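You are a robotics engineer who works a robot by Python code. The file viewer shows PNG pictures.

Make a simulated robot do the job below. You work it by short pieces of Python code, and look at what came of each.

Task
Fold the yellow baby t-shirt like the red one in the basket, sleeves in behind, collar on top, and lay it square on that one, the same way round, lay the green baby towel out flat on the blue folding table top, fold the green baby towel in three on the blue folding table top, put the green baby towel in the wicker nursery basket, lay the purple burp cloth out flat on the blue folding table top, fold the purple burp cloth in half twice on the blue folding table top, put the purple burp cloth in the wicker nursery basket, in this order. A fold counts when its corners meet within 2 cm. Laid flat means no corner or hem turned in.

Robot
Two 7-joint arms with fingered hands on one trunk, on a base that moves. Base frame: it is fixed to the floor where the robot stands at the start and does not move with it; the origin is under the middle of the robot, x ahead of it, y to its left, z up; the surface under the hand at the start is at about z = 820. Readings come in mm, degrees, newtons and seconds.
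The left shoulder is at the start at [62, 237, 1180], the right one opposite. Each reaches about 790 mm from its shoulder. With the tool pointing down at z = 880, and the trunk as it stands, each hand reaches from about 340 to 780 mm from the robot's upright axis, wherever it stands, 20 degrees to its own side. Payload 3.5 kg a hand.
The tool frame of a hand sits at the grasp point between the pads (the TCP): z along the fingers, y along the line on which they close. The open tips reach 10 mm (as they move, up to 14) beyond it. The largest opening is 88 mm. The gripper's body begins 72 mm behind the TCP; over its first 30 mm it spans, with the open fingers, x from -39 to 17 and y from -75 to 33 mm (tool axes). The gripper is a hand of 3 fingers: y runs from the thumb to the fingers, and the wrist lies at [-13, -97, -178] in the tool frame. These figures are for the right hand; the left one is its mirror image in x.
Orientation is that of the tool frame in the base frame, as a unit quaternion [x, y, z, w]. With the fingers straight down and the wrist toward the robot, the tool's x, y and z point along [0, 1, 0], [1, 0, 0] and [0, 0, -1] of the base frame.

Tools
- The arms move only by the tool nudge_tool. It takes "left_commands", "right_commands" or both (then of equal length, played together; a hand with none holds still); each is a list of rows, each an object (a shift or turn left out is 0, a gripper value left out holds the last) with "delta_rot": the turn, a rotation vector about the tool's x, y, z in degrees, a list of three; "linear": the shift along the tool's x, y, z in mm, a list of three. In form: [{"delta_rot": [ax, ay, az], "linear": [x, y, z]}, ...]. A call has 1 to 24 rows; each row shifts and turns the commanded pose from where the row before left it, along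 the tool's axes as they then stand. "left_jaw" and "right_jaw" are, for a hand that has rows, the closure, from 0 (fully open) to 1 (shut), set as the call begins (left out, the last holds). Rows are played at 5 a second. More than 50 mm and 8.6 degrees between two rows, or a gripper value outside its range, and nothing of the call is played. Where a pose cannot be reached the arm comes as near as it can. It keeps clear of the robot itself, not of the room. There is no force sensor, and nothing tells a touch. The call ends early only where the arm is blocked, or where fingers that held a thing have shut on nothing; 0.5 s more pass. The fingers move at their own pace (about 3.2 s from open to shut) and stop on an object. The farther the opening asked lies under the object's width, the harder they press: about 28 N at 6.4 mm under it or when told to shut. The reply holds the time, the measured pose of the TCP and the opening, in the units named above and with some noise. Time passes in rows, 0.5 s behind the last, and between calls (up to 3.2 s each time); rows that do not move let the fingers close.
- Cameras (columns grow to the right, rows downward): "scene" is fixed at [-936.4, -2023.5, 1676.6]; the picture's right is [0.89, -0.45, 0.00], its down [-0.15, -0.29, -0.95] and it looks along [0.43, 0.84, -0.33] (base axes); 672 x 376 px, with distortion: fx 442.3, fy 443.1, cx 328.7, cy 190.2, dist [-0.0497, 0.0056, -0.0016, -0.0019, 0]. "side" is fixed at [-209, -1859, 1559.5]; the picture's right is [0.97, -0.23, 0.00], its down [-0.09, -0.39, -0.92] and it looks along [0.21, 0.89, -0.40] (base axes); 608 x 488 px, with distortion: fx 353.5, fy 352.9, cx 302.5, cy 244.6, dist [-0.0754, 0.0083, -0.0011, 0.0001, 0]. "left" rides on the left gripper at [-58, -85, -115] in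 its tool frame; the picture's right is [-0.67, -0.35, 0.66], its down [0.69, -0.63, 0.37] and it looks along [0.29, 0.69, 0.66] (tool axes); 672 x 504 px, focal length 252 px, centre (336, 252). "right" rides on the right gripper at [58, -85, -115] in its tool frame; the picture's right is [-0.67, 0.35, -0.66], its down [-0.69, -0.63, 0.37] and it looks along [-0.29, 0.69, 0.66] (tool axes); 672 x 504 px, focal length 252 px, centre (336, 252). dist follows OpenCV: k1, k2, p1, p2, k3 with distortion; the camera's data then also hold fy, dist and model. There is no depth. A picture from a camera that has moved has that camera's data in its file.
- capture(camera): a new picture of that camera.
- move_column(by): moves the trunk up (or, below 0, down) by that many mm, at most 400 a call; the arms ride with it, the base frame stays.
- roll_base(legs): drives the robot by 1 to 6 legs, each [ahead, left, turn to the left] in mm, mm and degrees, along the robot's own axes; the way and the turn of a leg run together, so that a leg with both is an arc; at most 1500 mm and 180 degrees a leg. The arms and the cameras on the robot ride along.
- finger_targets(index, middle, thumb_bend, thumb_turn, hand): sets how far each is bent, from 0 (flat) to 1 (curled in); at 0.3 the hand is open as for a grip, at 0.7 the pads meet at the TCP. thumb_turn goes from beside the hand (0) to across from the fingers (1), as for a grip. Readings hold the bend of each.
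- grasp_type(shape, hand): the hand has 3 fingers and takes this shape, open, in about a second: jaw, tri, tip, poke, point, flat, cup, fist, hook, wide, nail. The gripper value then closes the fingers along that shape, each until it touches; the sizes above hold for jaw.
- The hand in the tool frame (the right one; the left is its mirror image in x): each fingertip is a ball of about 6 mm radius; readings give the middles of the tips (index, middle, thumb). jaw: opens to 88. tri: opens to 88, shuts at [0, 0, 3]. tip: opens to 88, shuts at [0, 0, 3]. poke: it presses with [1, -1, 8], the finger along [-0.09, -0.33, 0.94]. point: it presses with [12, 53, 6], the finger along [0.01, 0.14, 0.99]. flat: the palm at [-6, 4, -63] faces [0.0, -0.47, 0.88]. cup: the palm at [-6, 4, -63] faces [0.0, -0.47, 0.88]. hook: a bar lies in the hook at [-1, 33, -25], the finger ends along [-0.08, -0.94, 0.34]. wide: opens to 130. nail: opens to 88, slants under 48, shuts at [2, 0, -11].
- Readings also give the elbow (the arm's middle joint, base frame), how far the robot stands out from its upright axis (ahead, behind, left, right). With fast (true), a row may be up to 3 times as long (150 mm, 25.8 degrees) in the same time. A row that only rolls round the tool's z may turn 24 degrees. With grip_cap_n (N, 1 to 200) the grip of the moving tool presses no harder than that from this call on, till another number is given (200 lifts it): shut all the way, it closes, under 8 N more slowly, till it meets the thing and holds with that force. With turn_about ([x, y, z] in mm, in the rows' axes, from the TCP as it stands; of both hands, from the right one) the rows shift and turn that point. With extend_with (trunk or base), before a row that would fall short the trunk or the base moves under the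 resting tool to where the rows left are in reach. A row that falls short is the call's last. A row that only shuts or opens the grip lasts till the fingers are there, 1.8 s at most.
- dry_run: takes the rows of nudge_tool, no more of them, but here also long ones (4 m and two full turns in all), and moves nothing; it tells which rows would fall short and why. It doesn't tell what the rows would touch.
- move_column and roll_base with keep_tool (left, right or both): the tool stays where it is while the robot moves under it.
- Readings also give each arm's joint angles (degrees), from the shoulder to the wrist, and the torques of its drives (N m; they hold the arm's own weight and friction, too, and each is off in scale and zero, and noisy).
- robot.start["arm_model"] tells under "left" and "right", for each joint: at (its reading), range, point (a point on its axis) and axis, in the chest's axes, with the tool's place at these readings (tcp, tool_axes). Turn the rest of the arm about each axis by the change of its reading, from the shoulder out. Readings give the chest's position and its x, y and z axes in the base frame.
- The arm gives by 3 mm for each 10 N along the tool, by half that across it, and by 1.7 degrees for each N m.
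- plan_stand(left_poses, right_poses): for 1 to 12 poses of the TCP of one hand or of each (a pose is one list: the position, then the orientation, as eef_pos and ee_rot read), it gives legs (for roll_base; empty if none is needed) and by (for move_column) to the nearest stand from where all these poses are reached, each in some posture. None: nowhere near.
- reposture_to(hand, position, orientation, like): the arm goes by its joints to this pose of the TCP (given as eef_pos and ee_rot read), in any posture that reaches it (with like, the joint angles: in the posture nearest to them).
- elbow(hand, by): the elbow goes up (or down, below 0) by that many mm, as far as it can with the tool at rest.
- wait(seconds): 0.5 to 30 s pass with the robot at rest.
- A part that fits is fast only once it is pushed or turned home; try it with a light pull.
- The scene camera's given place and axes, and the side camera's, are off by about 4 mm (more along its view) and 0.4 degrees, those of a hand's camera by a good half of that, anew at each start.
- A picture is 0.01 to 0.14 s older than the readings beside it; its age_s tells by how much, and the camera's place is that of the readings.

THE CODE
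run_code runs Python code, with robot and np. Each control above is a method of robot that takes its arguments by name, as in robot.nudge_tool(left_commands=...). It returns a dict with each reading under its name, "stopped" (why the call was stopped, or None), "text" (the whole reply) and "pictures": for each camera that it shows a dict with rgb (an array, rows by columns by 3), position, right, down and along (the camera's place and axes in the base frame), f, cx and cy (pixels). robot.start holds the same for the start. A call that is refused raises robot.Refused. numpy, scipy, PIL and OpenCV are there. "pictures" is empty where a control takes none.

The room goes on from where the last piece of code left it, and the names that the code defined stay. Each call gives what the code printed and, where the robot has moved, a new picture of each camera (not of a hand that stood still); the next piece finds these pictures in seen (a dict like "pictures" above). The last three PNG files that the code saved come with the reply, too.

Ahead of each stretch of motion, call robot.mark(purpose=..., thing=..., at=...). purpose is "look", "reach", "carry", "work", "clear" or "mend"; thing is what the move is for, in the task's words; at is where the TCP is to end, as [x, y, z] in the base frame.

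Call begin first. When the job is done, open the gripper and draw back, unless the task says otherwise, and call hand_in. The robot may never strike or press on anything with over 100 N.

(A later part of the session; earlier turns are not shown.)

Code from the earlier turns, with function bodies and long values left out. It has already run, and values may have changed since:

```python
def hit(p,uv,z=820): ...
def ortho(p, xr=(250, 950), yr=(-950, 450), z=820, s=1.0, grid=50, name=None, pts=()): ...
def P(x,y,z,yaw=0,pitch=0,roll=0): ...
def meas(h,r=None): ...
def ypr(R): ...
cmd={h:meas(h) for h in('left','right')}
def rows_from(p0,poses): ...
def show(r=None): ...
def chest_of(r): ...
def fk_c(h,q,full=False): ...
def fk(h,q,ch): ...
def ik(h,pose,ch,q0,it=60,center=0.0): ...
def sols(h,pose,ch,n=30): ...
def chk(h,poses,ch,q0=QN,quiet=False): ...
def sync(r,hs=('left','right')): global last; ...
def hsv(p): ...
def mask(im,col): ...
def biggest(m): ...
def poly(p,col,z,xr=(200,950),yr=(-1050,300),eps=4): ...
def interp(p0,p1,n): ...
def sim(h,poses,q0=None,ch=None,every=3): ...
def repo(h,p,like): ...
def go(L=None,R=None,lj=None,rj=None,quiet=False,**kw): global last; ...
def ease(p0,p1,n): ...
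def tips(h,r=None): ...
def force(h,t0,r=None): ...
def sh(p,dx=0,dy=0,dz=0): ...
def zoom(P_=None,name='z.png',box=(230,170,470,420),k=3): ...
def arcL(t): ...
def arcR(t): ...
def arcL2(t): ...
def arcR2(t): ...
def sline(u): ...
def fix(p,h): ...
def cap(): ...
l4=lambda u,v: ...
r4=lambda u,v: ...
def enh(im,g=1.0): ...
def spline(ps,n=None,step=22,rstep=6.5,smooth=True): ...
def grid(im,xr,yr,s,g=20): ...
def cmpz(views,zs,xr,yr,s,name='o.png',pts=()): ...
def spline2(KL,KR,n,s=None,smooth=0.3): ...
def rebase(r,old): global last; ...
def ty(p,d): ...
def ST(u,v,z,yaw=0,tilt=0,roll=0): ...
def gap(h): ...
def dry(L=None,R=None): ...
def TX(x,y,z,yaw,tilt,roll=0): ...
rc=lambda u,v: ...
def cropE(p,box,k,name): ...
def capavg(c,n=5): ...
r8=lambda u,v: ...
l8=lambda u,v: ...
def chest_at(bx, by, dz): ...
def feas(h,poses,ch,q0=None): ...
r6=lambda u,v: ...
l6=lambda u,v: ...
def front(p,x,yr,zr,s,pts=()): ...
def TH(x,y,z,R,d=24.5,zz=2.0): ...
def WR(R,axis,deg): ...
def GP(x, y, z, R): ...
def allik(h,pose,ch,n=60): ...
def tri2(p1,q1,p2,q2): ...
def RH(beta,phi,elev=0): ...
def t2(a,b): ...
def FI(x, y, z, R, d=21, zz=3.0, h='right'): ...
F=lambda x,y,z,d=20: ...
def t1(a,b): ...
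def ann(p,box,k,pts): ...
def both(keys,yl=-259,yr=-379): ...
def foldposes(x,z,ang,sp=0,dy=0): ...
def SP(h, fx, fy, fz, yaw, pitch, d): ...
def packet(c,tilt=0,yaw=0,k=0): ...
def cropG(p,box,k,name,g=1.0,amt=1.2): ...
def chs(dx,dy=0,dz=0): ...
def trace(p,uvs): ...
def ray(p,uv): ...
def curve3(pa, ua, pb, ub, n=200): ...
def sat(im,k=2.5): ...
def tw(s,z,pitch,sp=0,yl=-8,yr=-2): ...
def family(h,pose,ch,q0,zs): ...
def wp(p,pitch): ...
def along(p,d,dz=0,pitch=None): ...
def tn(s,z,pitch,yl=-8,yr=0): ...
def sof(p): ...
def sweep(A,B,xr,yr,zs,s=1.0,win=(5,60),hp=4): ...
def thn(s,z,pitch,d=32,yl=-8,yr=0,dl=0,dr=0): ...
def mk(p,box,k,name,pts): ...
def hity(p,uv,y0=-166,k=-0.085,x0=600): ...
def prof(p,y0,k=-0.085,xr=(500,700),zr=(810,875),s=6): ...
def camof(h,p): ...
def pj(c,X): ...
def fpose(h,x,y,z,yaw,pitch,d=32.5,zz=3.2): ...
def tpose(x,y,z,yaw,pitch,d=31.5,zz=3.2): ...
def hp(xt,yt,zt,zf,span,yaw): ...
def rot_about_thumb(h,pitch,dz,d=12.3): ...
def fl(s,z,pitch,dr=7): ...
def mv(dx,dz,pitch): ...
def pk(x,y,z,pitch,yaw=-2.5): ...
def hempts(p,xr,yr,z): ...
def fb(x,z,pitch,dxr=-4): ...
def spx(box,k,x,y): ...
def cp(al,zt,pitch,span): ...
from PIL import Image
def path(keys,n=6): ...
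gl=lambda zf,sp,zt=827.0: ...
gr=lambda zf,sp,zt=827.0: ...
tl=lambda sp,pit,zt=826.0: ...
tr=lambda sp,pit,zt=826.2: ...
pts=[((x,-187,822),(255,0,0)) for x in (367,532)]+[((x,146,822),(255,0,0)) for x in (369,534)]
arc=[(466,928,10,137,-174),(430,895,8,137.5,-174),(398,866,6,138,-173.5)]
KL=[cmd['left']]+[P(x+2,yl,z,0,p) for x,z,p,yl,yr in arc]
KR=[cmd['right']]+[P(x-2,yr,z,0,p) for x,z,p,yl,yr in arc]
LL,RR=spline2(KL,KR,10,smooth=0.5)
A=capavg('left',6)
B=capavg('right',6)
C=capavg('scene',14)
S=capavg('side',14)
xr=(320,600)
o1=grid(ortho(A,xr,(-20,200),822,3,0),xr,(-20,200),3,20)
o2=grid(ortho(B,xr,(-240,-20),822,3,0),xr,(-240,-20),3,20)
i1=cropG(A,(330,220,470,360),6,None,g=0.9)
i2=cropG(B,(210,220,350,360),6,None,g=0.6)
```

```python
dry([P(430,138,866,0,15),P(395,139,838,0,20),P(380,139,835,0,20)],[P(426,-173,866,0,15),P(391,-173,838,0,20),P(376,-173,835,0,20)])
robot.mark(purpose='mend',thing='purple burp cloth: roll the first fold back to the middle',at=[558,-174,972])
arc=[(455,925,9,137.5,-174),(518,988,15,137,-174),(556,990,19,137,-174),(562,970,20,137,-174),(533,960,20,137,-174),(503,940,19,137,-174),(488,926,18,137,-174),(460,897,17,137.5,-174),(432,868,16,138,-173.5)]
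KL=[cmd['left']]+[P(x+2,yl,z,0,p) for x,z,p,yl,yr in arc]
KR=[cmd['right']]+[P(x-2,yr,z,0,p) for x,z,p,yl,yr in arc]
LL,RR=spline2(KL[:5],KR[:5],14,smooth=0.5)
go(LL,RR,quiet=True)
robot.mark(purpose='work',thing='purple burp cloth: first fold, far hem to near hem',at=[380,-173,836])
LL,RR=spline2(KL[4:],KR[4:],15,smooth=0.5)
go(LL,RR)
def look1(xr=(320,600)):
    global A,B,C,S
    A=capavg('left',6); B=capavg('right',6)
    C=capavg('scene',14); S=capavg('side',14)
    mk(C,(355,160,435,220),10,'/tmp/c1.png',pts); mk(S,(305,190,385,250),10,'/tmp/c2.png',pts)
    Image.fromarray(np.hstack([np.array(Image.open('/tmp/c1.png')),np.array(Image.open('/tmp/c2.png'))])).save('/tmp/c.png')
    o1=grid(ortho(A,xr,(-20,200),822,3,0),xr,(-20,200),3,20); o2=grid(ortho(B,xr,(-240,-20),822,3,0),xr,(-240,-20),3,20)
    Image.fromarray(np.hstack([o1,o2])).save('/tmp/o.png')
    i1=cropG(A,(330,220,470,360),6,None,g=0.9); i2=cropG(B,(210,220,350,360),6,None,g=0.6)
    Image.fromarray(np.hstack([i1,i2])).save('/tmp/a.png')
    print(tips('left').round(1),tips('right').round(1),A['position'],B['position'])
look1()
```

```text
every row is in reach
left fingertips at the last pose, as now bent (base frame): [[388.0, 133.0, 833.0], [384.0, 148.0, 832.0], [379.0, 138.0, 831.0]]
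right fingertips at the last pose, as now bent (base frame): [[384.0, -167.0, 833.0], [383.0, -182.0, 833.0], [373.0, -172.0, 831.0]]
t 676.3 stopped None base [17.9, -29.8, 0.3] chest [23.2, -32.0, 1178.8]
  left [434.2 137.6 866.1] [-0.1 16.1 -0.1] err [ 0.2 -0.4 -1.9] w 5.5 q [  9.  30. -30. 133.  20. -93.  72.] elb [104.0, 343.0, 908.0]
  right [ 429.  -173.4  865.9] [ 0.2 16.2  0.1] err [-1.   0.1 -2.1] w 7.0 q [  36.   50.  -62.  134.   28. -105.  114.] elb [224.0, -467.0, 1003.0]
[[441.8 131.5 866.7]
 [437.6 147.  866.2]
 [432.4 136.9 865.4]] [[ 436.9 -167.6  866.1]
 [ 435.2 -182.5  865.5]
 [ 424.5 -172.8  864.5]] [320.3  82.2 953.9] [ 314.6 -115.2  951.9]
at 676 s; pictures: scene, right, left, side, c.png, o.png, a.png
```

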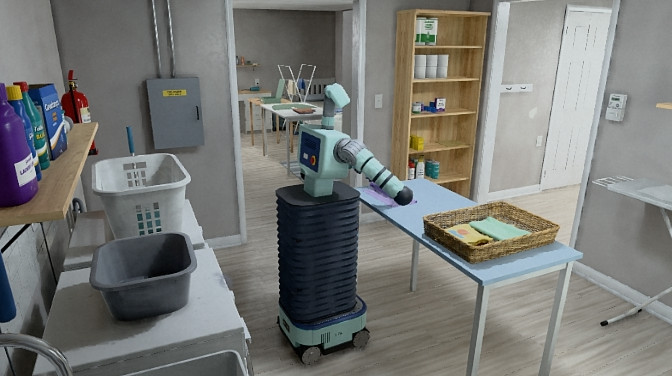

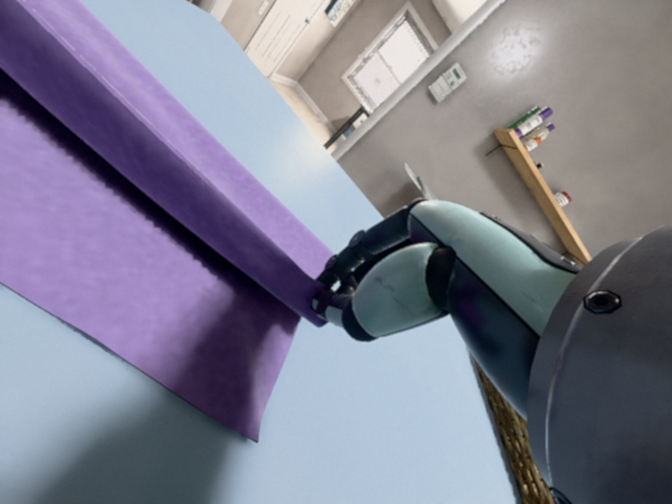

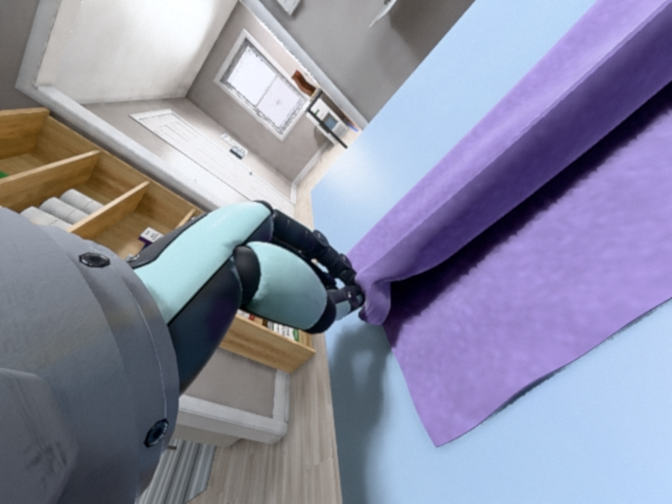

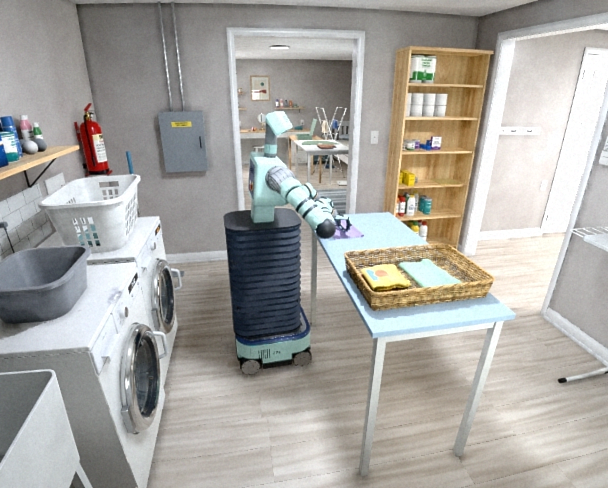

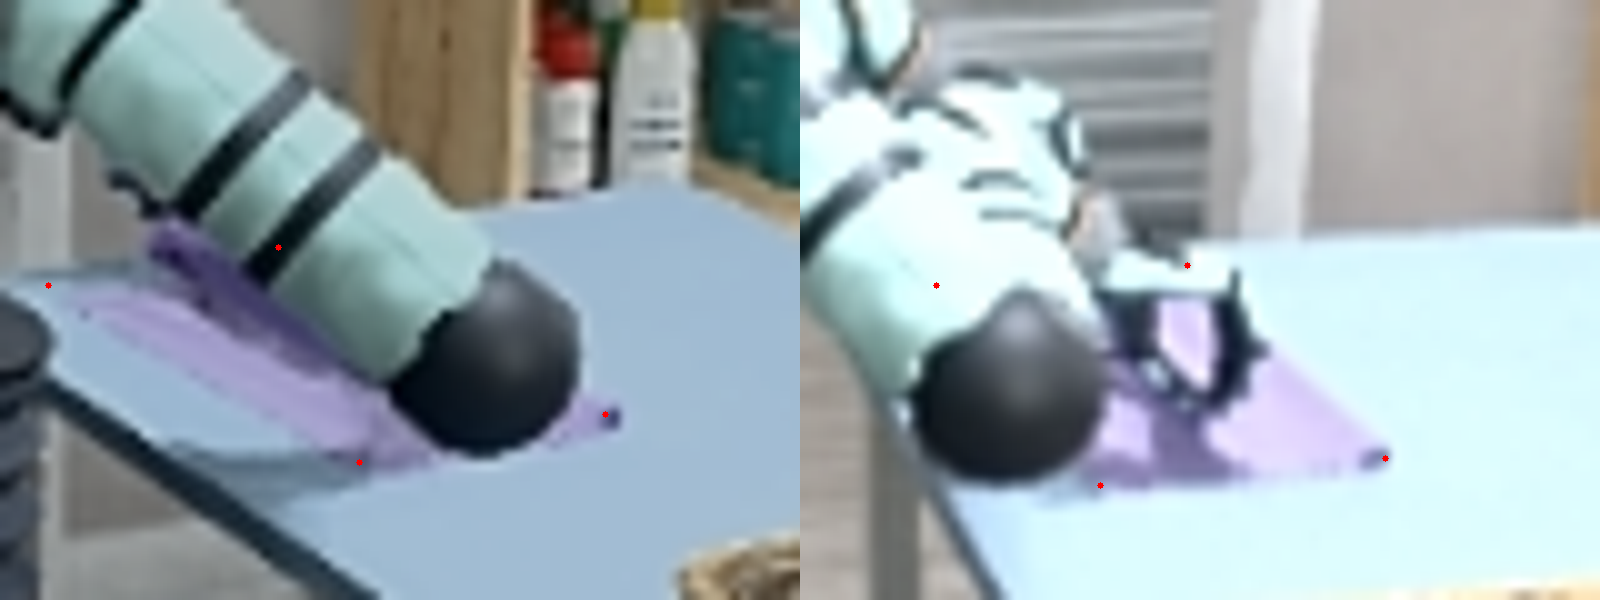

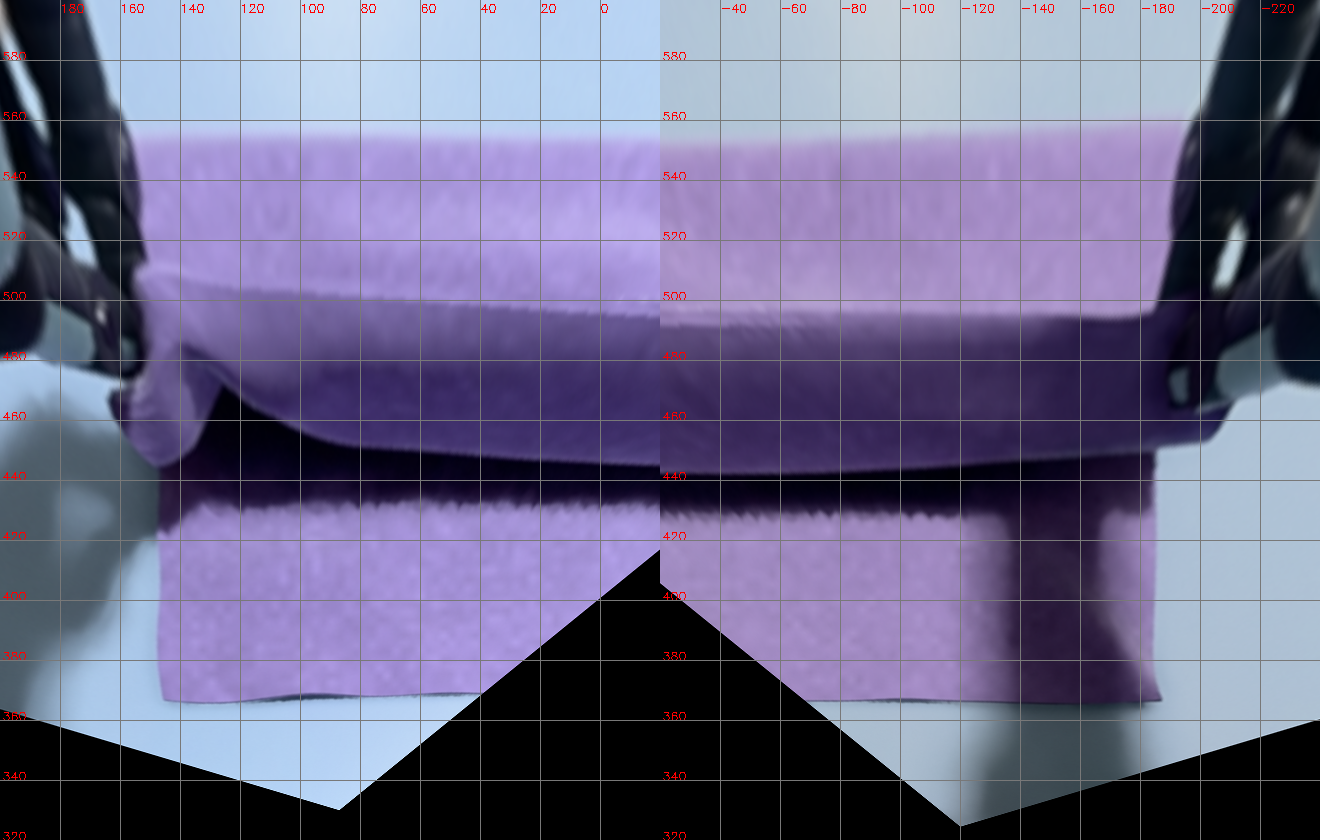

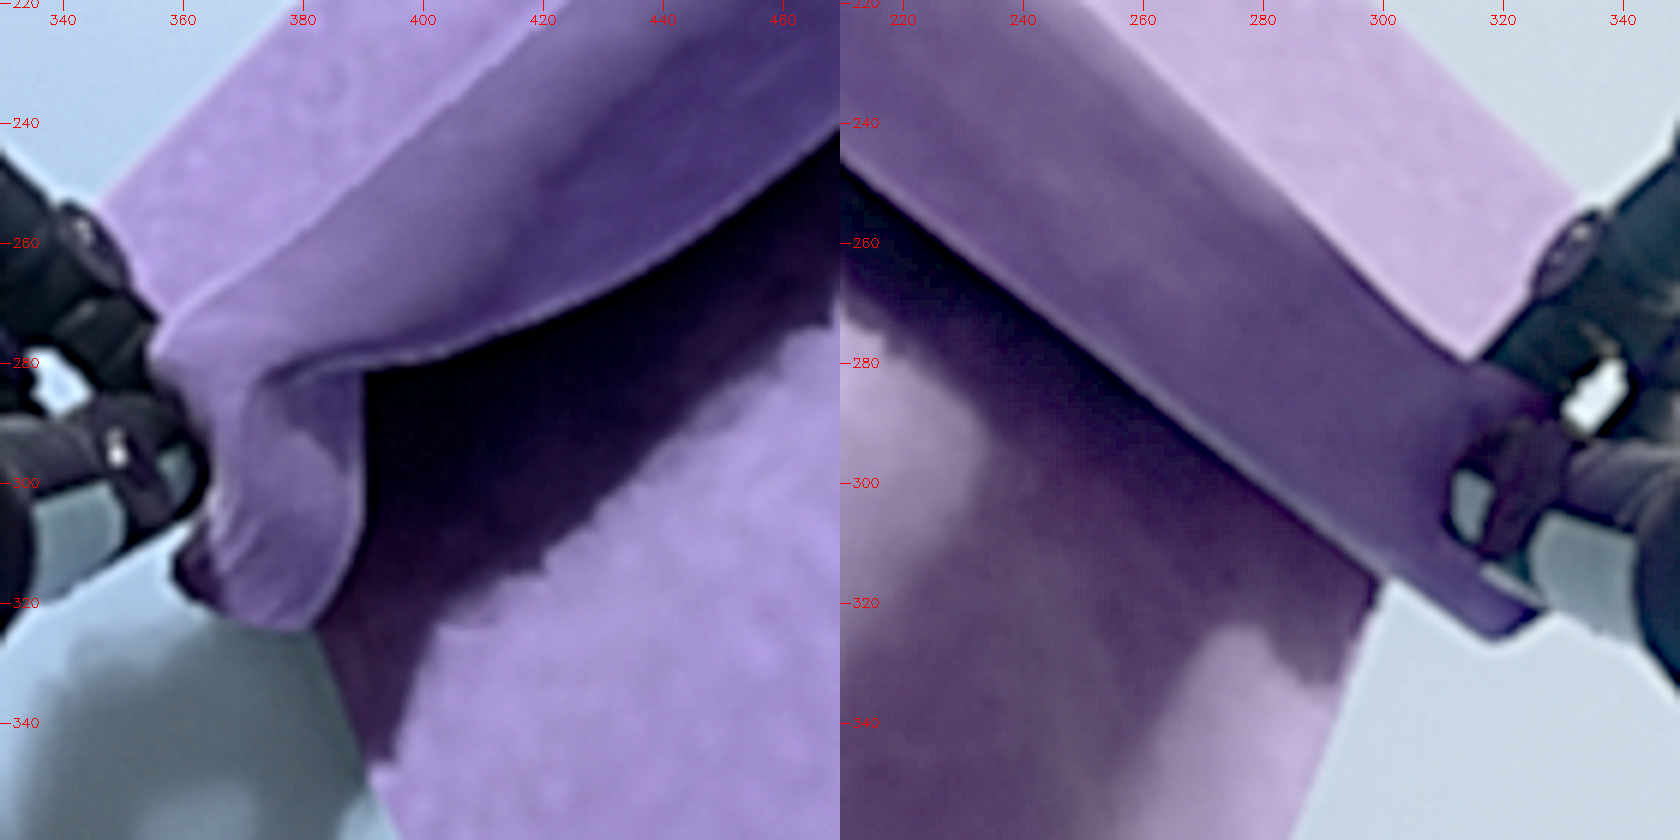

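```python
KL=[cmd['left'],P(420,138.5,854,0,20),P(406,139,843,0,24)]
KR=[cmd['right'],P(416,-173.5,854,0,20),P(402,-173.5,843,0,24)]
LL,RR=spline2(KL,KR,5,smooth=0.5)
dry(LL+[P(385,139,837,0,24)],RR+[P(381,-173,837,0,24)])
go(LL,RR)
look1()
```

```text
every row is in reach
left fingertips at the last pose, as now bent (base frame): [[393.0, 133.0, 836.0], [389.0, 148.0, 835.0], [384.0, 138.0, 834.0]]
right fingertips at the last pose, as now bent (base frame): [[388.0, -167.0, 836.0], [387.0, -182.0, 836.0], [377.0, -172.0, 834.0]]
t 677.8 stopped None base [17.9, -29.8, 0.3] chest [22.8, -32.0, 1178.7]
  left [406.4 138.8 841. ] [ 0.  24.1  0. ] err [ 0.4 -0.2 -2. ] w 5.5 q [  0.  34. -37. 134.  -2. -78.  77.] elb [57.0, 364.0, 916.0]
  right [ 401.6 -173.4  841.6] [ 0.  24.   0.2] err [-0.4  0.1 -1.4] w 7.0 q [  30.   49.  -70.  134.    8. -103.  119.] elb [193.9, -470.0, 984.0]
[[413.9 132.7 842.6]
 [409.7 148.2 841.6]
 [404.7 138.1 840. ]] [[ 409.4 -167.6  842.9]
 [ 407.8 -182.5  842. ]
 [ 397.3 -172.8  839.6]] [281.7  83.3 911.9] [ 276.7 -114.7  911.2]
at 678 s; pictures: scene, right, left, side, c.png, o.png, a.png
```

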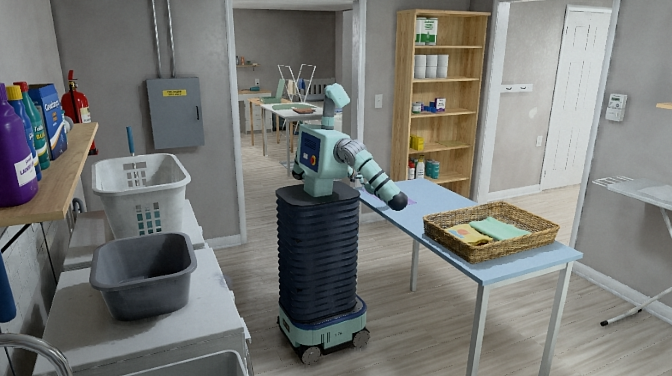

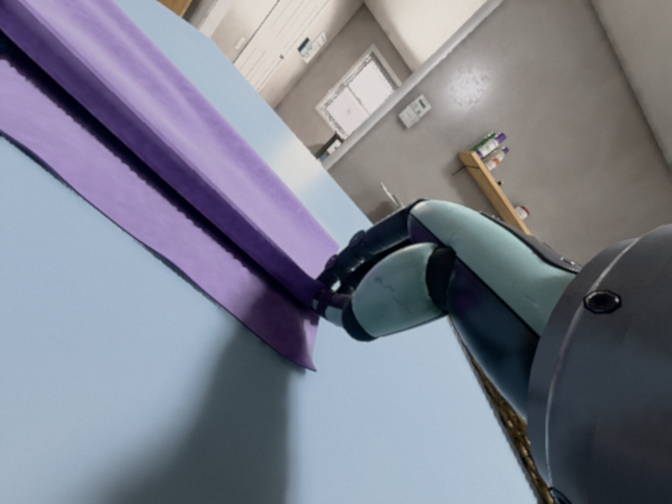

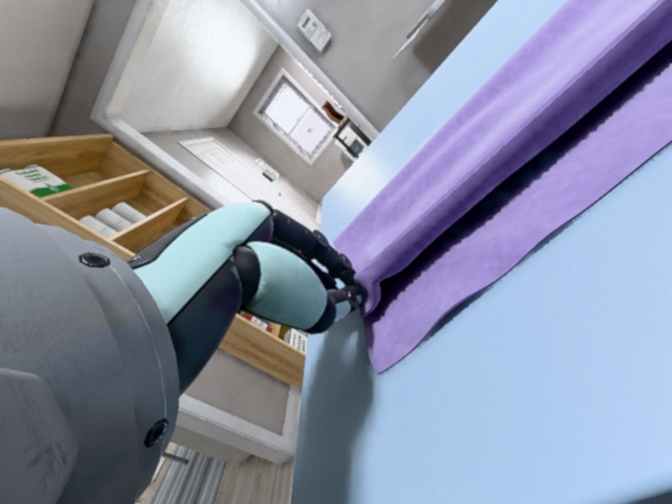

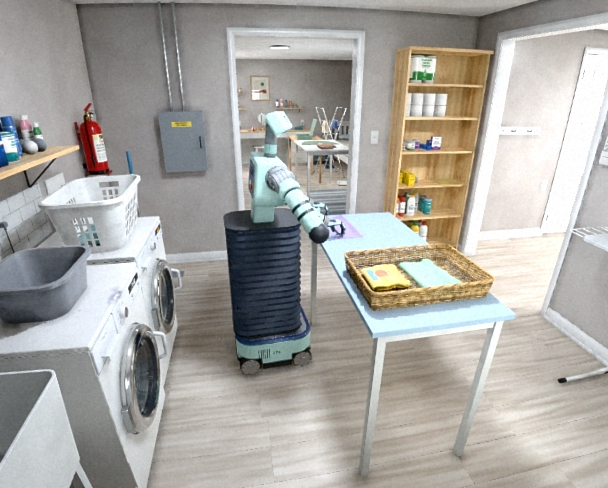

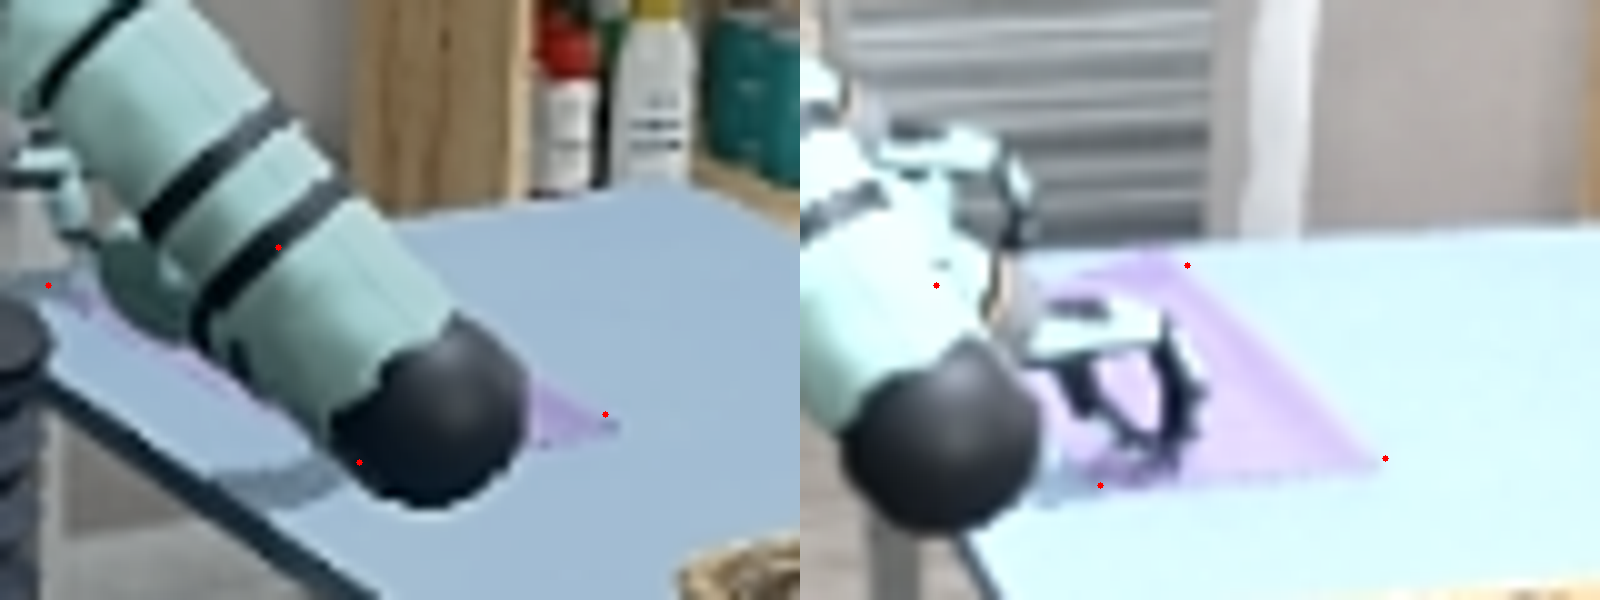

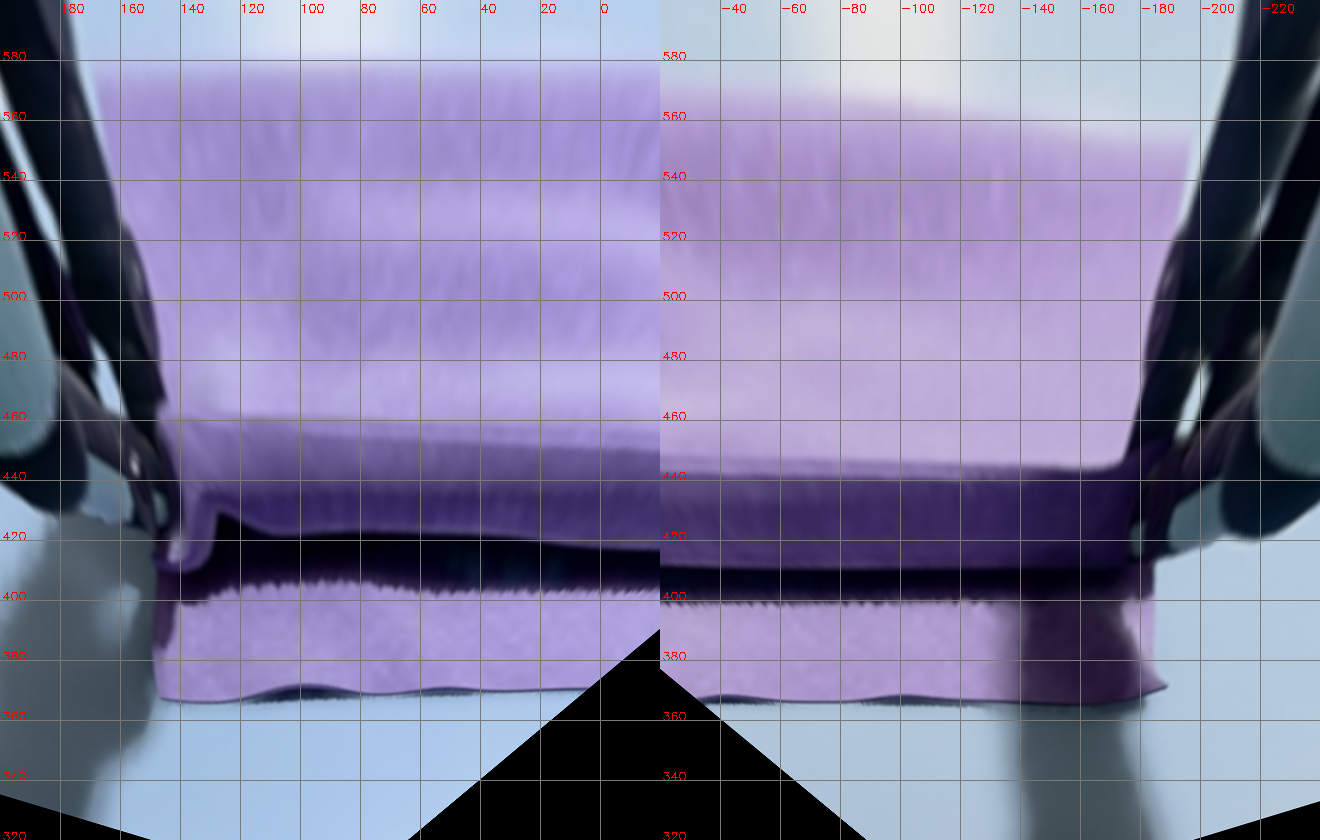

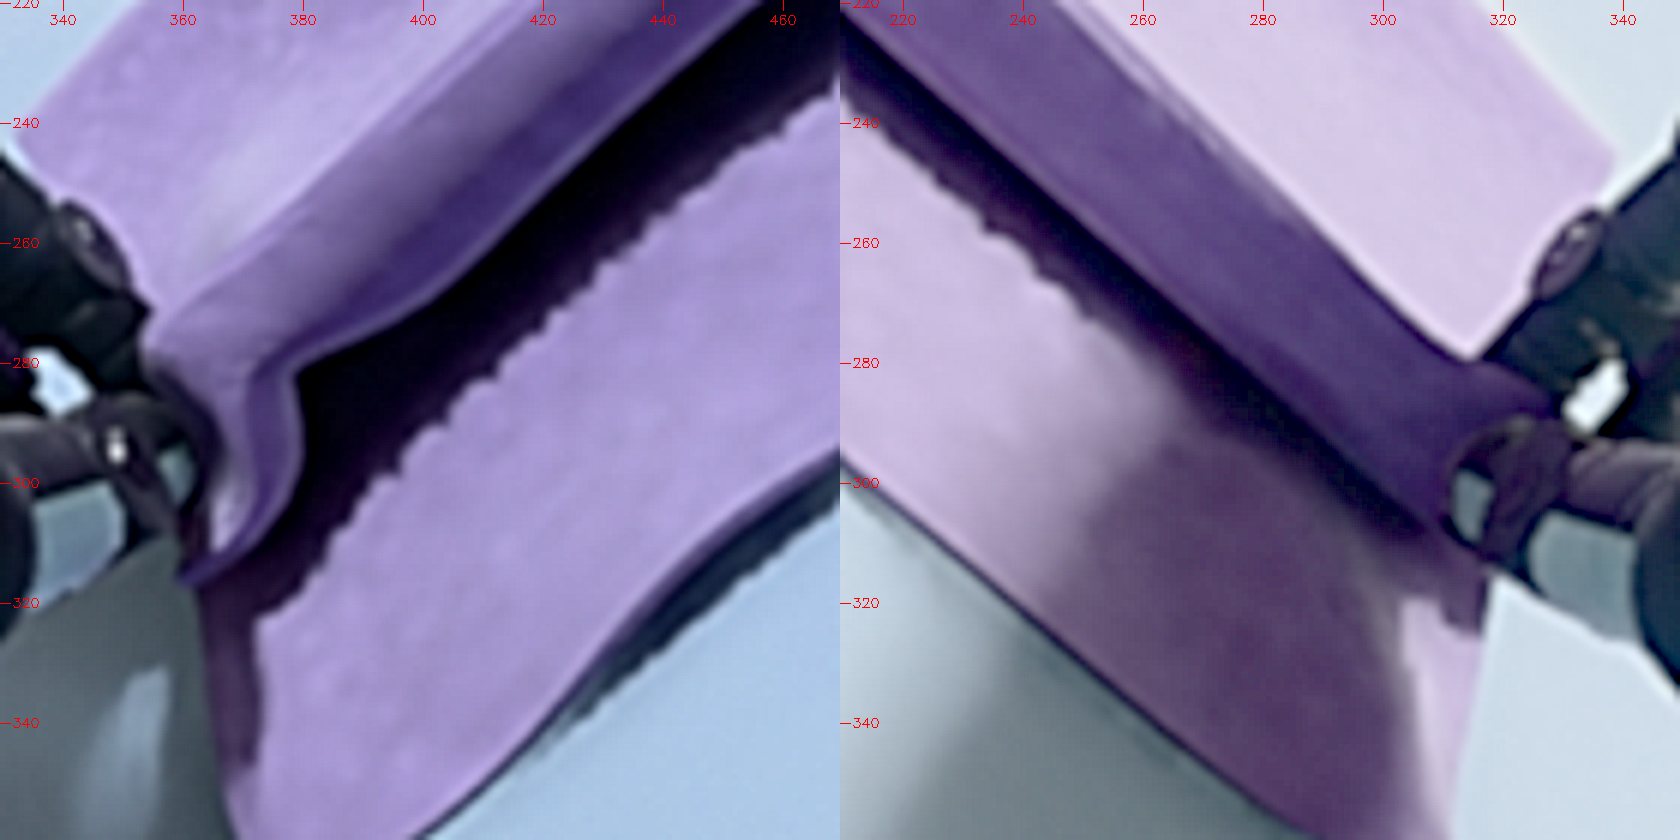

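```python
robot.mark(purpose='clear',thing='purple burp cloth: let its hem fall onto the lower hem',at=[400,-180,895])
# finger-referenced rows: (finger x, finger z, pitch, span)
sch=[(0,0,23,11),(-2,-1.5,20,15),(-7,-3.5,16,20),(-14,-5.5,12,25),(-22,-6.5,9,30),(-31,-7,7,34),(-40,-7,6,35),(-47,-6,5,35),(-51,-1,3,35)]
LL=[fpose('left',413+dx,140.5+i*0.8,844+dz,0,p,sp/2+1,1.5) for i,(dx,dz,p,sp) in enumerate(sch)]
RR=[fpose('right',410+dx,-175.3,844+dz,0,p,sp/2+1,1.8) for i,(dx,dz,p,sp) in enumerate(sch)]
print(cmd['left'][0],LL[0][0],cmd['right'][0],RR[0][0]); print(LL[-1][0],RR[-1][0])
L2,R2=spline2([LL[-1],P(355,146,866,0,0),P(400,142,896,0,0)],[RR[-1],P(352,-176,866,0,0),P(396,-178,896,0,0)],6,smooth=0.3)
dry(LL+L2,RR+R2)
```

```text
[406. 139. 843.] [406.4 138.5 842.8] [ 402.  -173.5  843. ] [ 403.3 -173.3  843.1]
[343.4 144.9 843.5] [ 340.4 -173.3  843.8]
every row is in reach
left fingertips at the last pose, as now bent (base frame): [[408.0, 136.0, 891.0], [404.0, 151.0, 892.0], [399.0, 141.0, 893.0]]
right fingertips at the last pose, as now bent (base frame): [[403.0, -172.0, 892.0], [402.0, -187.0, 892.0], [392.0, -177.0, 894.0]]
at 678 s; pictures: scene, side
```

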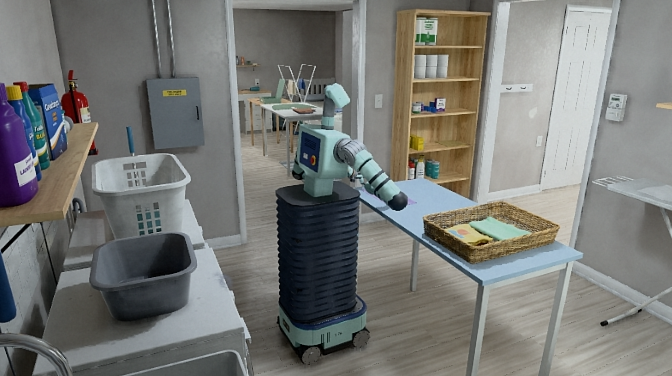

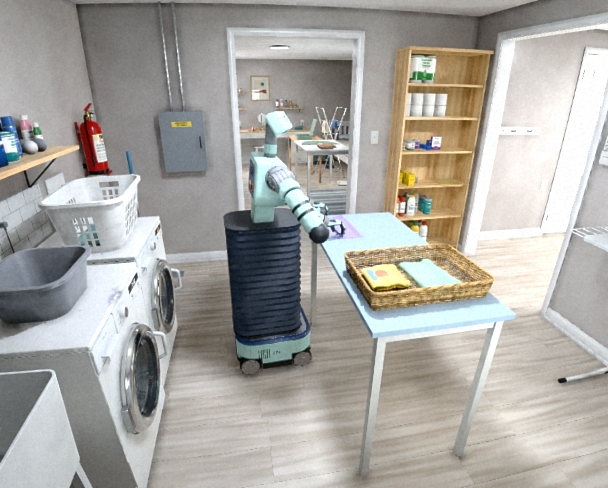

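```python
go(LL+L2,RR+R2,lj=0.74,rj=0.74)
look1()
i1=cropG(A,(340,200,560,420),4,None,g=0.9); i2=cropG(B,(130,200,350,420),4,None,g=0.7)
Image.fromarray(np.hstack([i1,i2])).save('/tmp/a.png')
```

```text
t 681.9 stopped None base [17.9, -29.8, 0.3] chest [23.4, -32.2, 1178.2]
  left [400.9 141.8 894.4] [-0.2  0.2  0.2] err [ 0.9 -0.2 -1.6] w 22.0 q [  12.   17.  -18.  138.   50. -131.   75.] elb [125.0, 285.0, 889.0]
  right [ 395.9 -178.1  894.6] [0.2 0.2 0.4] err [-0.1 -0.1 -1.4] w 21.2 q [  36.   48.  -48.  140.   62. -122.  114.] elb [231.0, -463.0, 1003.0]
[[417.8 136.6 890.1]
 [418.5 150.3 890.3]
 [382.5 141.8 890.8]] [[ 413.6 -173.1  891.3]
 [ 413.9 -186.6  891.4]
 [ 377.6 -178.4  891.1]] [ 315.4   86.  1009.6] [ 309.9 -120.6 1009.1]
at 682 s; pictures: scene, right, left, side, c.png, o.png, a.png
```

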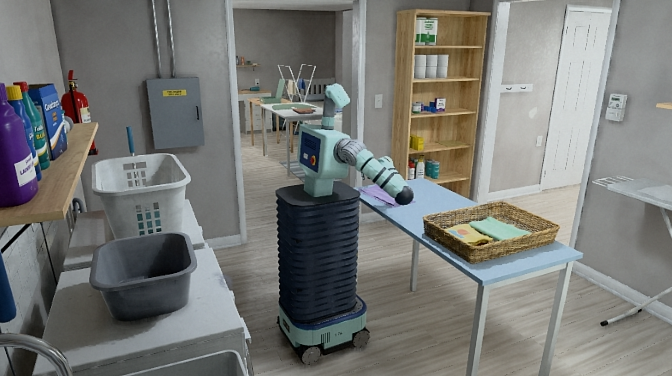

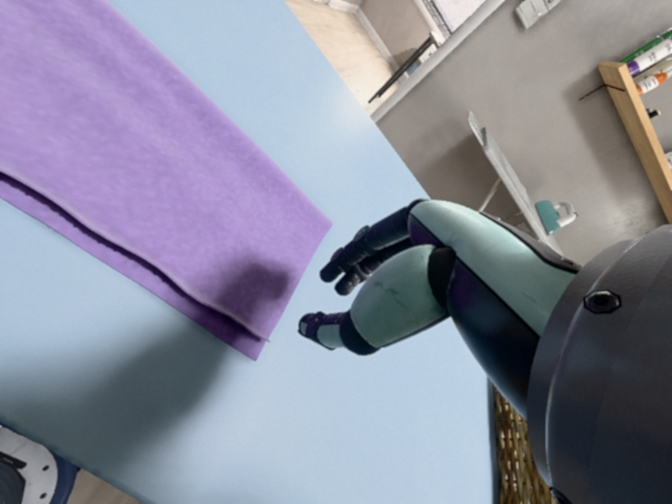

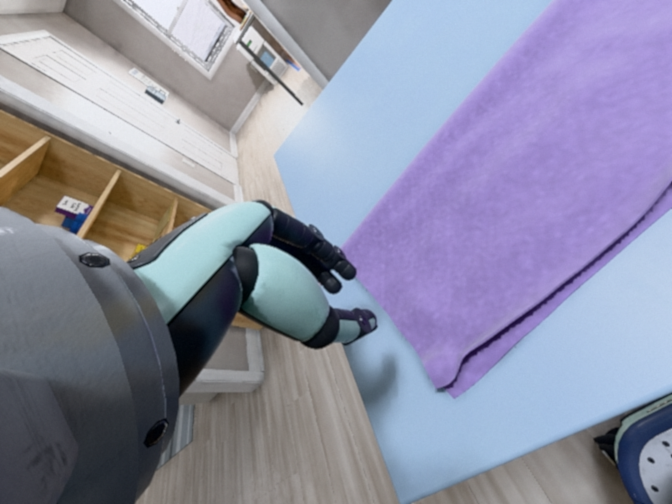

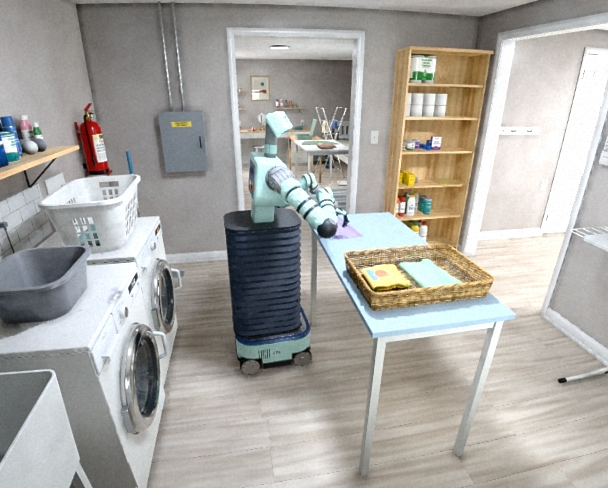

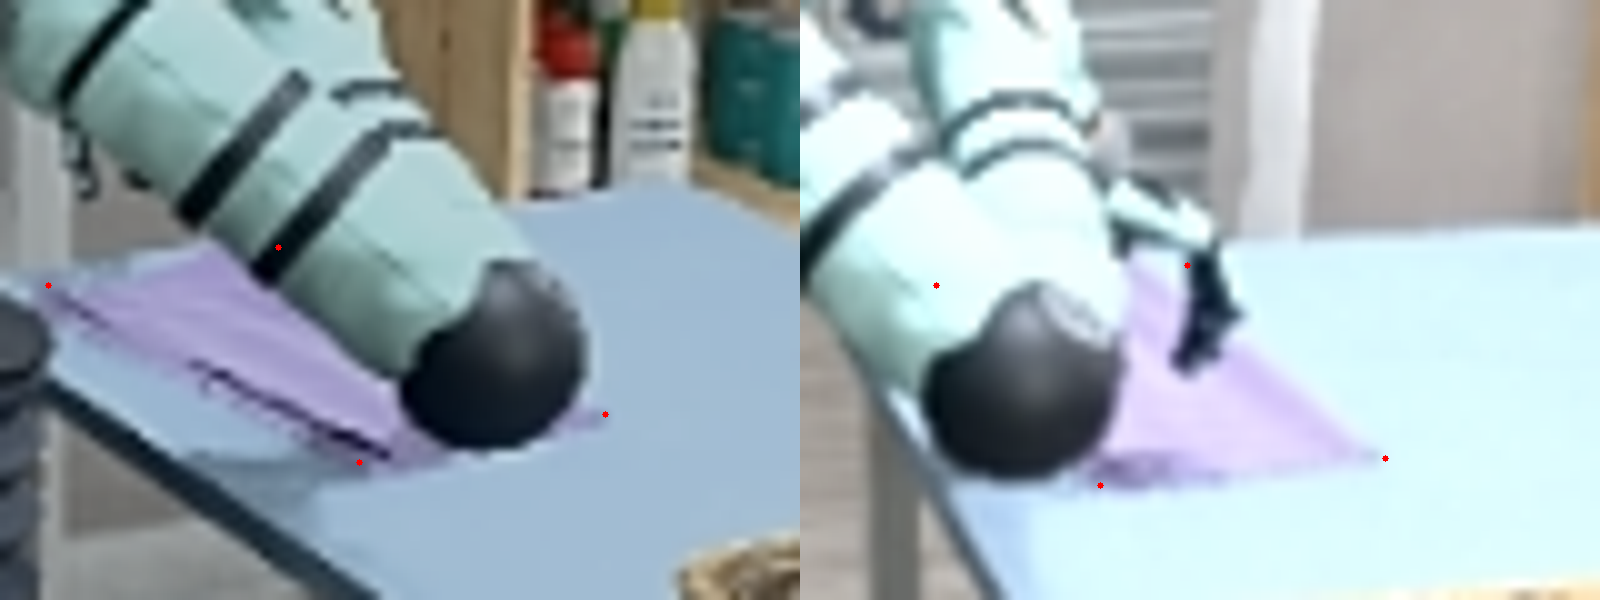

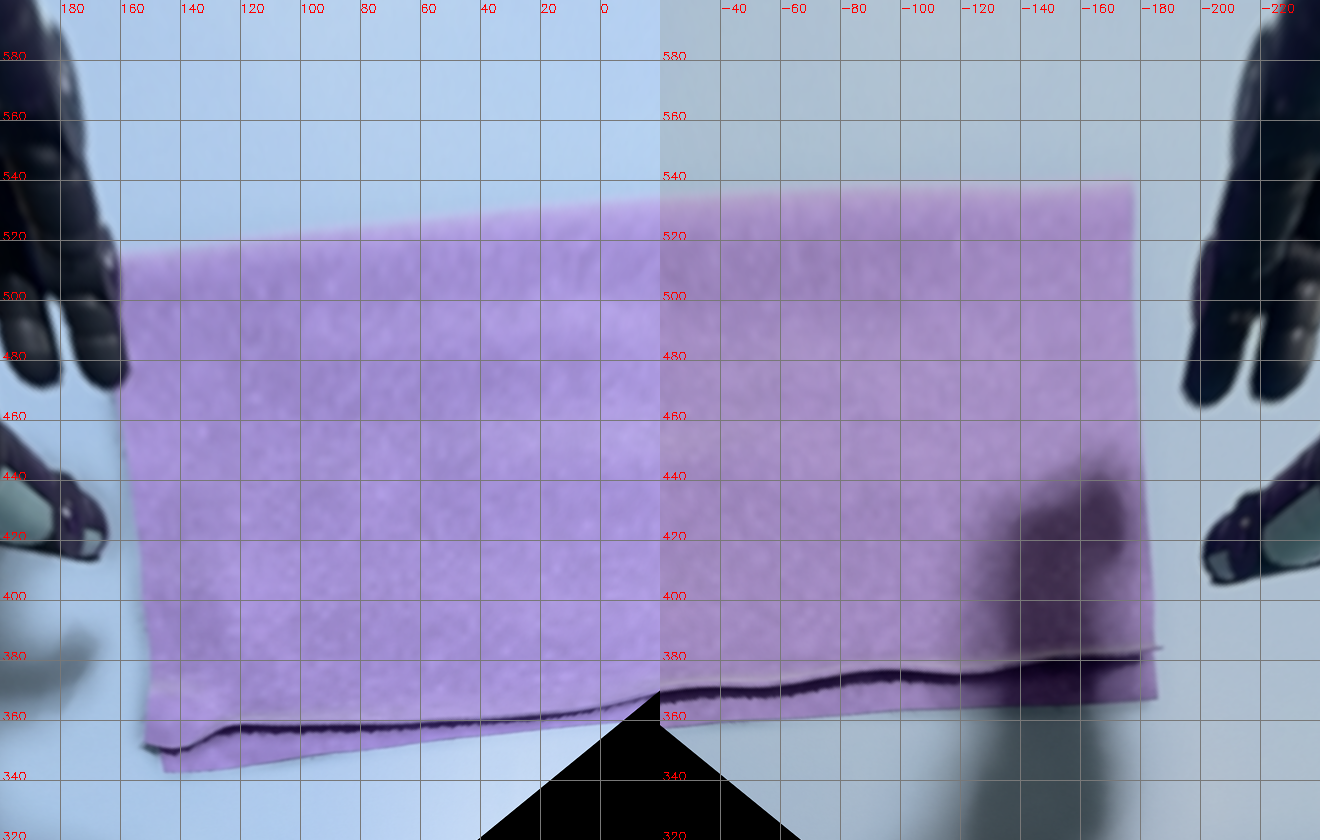

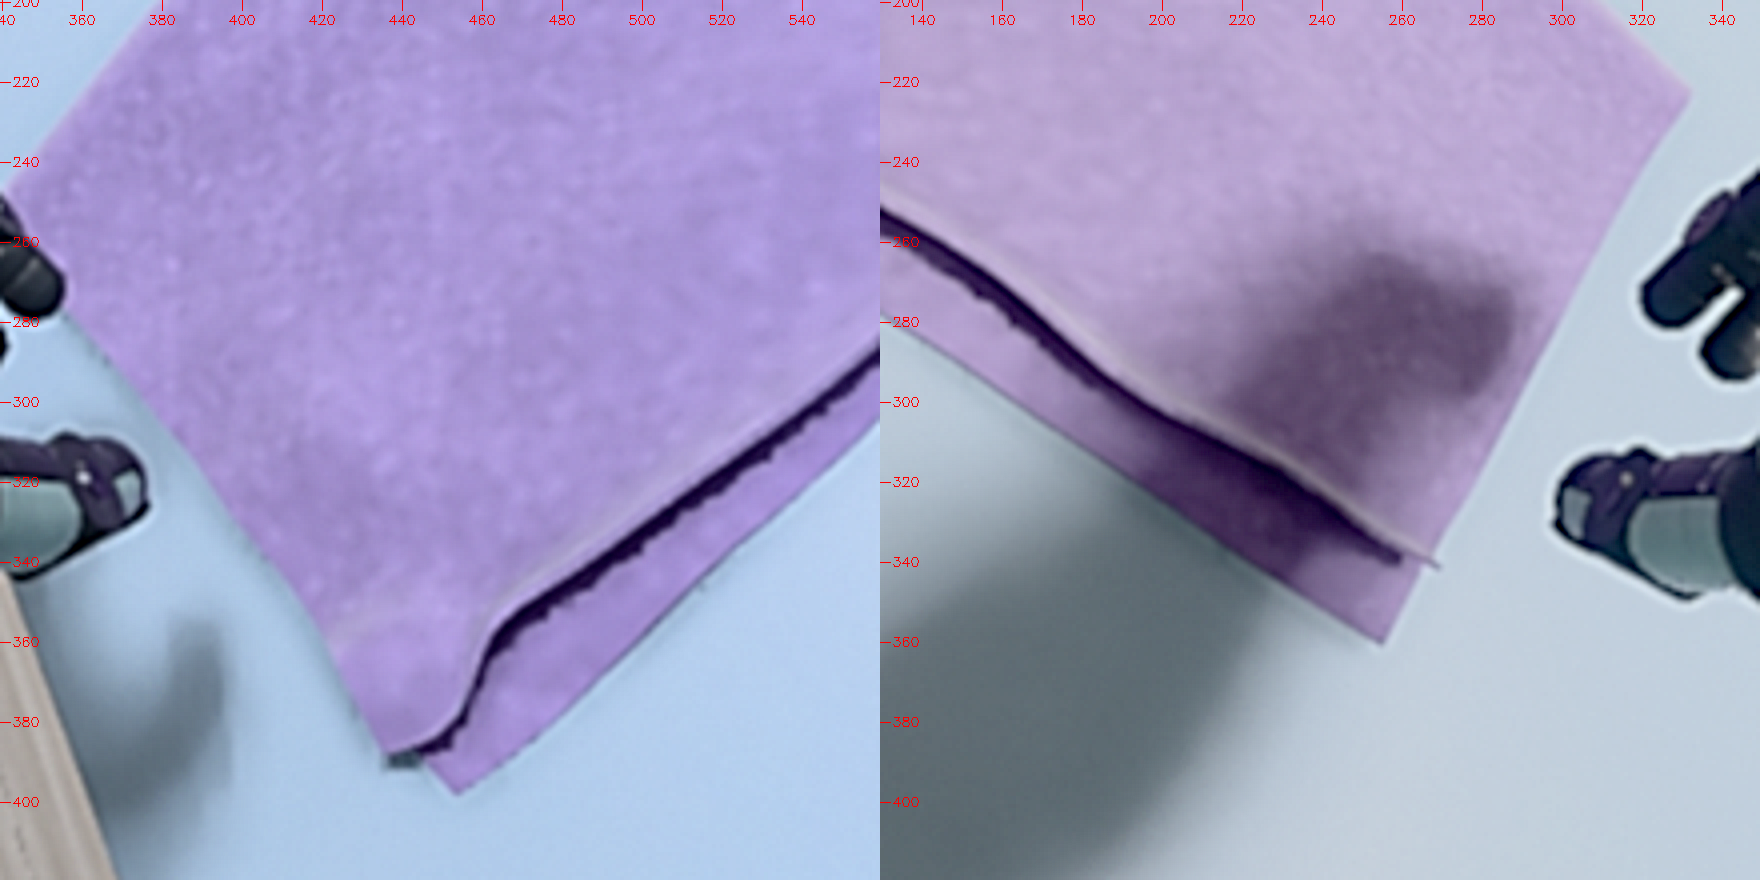

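```python
print('NL low',hit(A,(454,398),822),'NL up',hit(A,(435,388),828),'NR low',hit(B,(255.5,360.5),822),'NR up',hit(B,(269.5,341.5),831),'FR',hit(B,(332,223),826))
print([hit(A,uv,827).round(1) for uv in [(420,360),(400,330),(380,305),(360,283)]],[hit(A,uv,830).round(1) for uv in [(342,246),(378,200)]])
KL=[cmd['left'],P(455,152,905,-42,0),P(495,149,868,-86,0)]
KR=[cmd['right'],P(390,-70,912,36,0),P(372,65,903,74,0),P(363,139,868,94,0)]
LL=spline(KL,18,smooth=True); RR=spline(KR,18,smooth=True)
FL_=[P(495,149,830,-86,0),P(500,80,930,-86,0),P(506,0,975,-86,0),P(512,-80,915,-86,0),P(517,-150,842,-86,0),P(519,-190,838,-86,0)]
FR_=[P(363,139,830,94,0),P(368,70,930,94,0),P(374,-10,975,94,10),P(380,-90,915,94,15),P(385,-160,842,94,20),P(387,-200,838,94,5)]
sim('left',LL+path([LL[-1]]+FL_,3),every=3); sim('right',RR+path([RR[-1]]+FR_,3),every=3)
dry(LL+FL_,RR+FR_)
```

```text
NL low [342.7 145.  822. ] NL up [351.7 150.1 828. ] NR low [ 367.5 -185.8  822. ] NR up [ 380.7 -184.2  831. ] FR [ 533.  -175.6  826. ]
[array([370.7, 149. , 827. ]), array([396.3, 149.8, 827. ]), array([424. , 153.1, 827. ]), array([455.6, 158.8, 827. ])] [array([505.9, 154. , 830. ]), array([515.1,  93.9, 830. ])]
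   left [417.4 146.3 901.7] [-11.9  -0.    0. ] q [  16.   22.  -14.  135.   59. -123.   63.] e 0 a 0 elb [144. 313. 902.]
   left [437.2 150.4 904.6] [-26.8  -0.    0. ] q [  19.   27.  -11.  129.   70. -114.   47.] e 0 a 0 elb [161. 337. 918.]
   left [456.1 152.  905. ] [-43.  -0.   0.] q [  23.   30.   -9.  121.   81. -109.   28.] e 0 a 0 elb [181. 348. 932.]
   left [472.6 151.8 898.1] [-59.2  -0.    0. ] q [  27.   31.   -8.  111.   92. -108.    9.] e 0 a 0 elb [203. 349. 943.]
   left [485.8 150.8 883.5] [-74.1  -0.    0. ] q [  31.   31.   -9.  101.  101. -111.   -7.] e 0 a 0 elb [223. 342. 952.]
   left [495. 149. 868.] [-86.  -0.   0.] q [  35.   29.  -11.   92.  107. -114.  -19.] e 0 a 0 elb [241. 332. 959.]
   left [495. 149. 830.] [-86.  -0.   0.] q [  33.   26.  -10.   88.  101. -112.  -26.] e 0 a 0 elb [230. 319. 945.]
   left [500.  80. 930.] [-86.  -0.   0.] q [  44.   27.  -17.   95.  108. -116.   -4.] e 0 a 0 elb [282. 307. 983.]
   left [506.   0. 975.] [-86.  -0.   0.] q [  55.   20.  -22.   92.  105. -115.    5.] e 0 a 0 elb [ 321.  259. 1011.]
   left [512. -80. 915.] [-86.  -0.   0.] q [  54.    7.  -26.   79.   88. -105.   -5.] e 0 a 0 elb [312. 191. 992.]
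   left [ 517. -150.  842.] [-86.  -0.   0.] q [ 57.  -4. -28.  58.  74. -87. -20.] e 0 a 0 elb [303. 131. 996.]
   left [ 519. -190.  838.] [-86.  -0.   0.] q [ 63. -10. -28.  46.  72. -80. -24.] e 0 a 0 elb [ 308.   96. 1021.]
   right [ 394.6 -137.5  905.3] [14. -0.  0.] q [  41.   46.  -50.  138.   63. -114.  101.] e 0 a 0 elb [ 252. -446. 1008.]
   right [391.1 -84.7 911.7] [31.3 -0.   0. ] q [  46.   41.  -53.  134.   64. -105.   85.] e 0 a 0 elb [ 277. -419. 1010.]
   right [384.7 -22.6 910.7] [49.5 -0.   0. ] q [ 51.  34. -56. 127.  66. -95.  66.] e 0 a 0 elb [ 302. -379. 1010.]
   right [375.1  42.3 905.7] [67.4 -0.   0. ] q [ 56.  25. -59. 116.  71. -86.  47.] e 0 a 0 elb [ 322. -329. 1013.]
   right [368.   97.2 892.8] [82.5 -0.   0. ] q [ 60.  17. -61. 104.  77. -80.  28.] e 0 a 0 elb [ 331. -280. 1015.]
   right [363. 139. 868.] [94. -0.  0.] q [ 62.   9. -63.  90.  82. -75.  10.] e 0 a 0 elb [ 328. -237. 1013.]
   right [363. 139. 830.] [94. -0.  0.] q [ 58.   7. -65.  86.  78. -71.   4.] e 0 a 0 elb [ 315. -236.  996.]
   right [368.  70. 930.] [94. -0.  0.] q [ 64.  22. -58. 106.  92. -82.  16.] e 0 a 0 elb [ 346. -303. 1043.]
   right [374. -10. 975.] [94. 10. -0.] q [ 56.  38. -46. 119. 102. -77.   6.] e 0 a 0 elb [ 315. -396. 1043.]
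   right [380. -90. 915.] [94. 15.  0.] q [ 37.  48. -39. 118. 109. -72. -19.] e 0 a 0 elb [ 239. -458. 1009.]
   right [ 385. -160.  842.] [94. 20.  0.] q [ 23.  49. -32. 107. 121. -72. -47.] e 0 a 0 elb [ 176. -479.  985.]
   right [ 387. -200.  838.] [94.  5. -0.] q [ 28.  56. -36. 111. 112. -75. -35.] e 0 a 0 elb [ 191. -499. 1019.]
every row is in reach
left fingertips at the last pose, as now bent (base frame): [[516.0, -208.0, 832.0], [530.0, -208.0, 832.0], [519.0, -172.0, 833.0]]
right fingertips at the last pose, as now bent (base frame): [[381.0, -183.0, 834.0], [395.0, -181.0, 835.0], [389.0, -219.0, 831.0]]
at 682 s; pictures: scene, side
```

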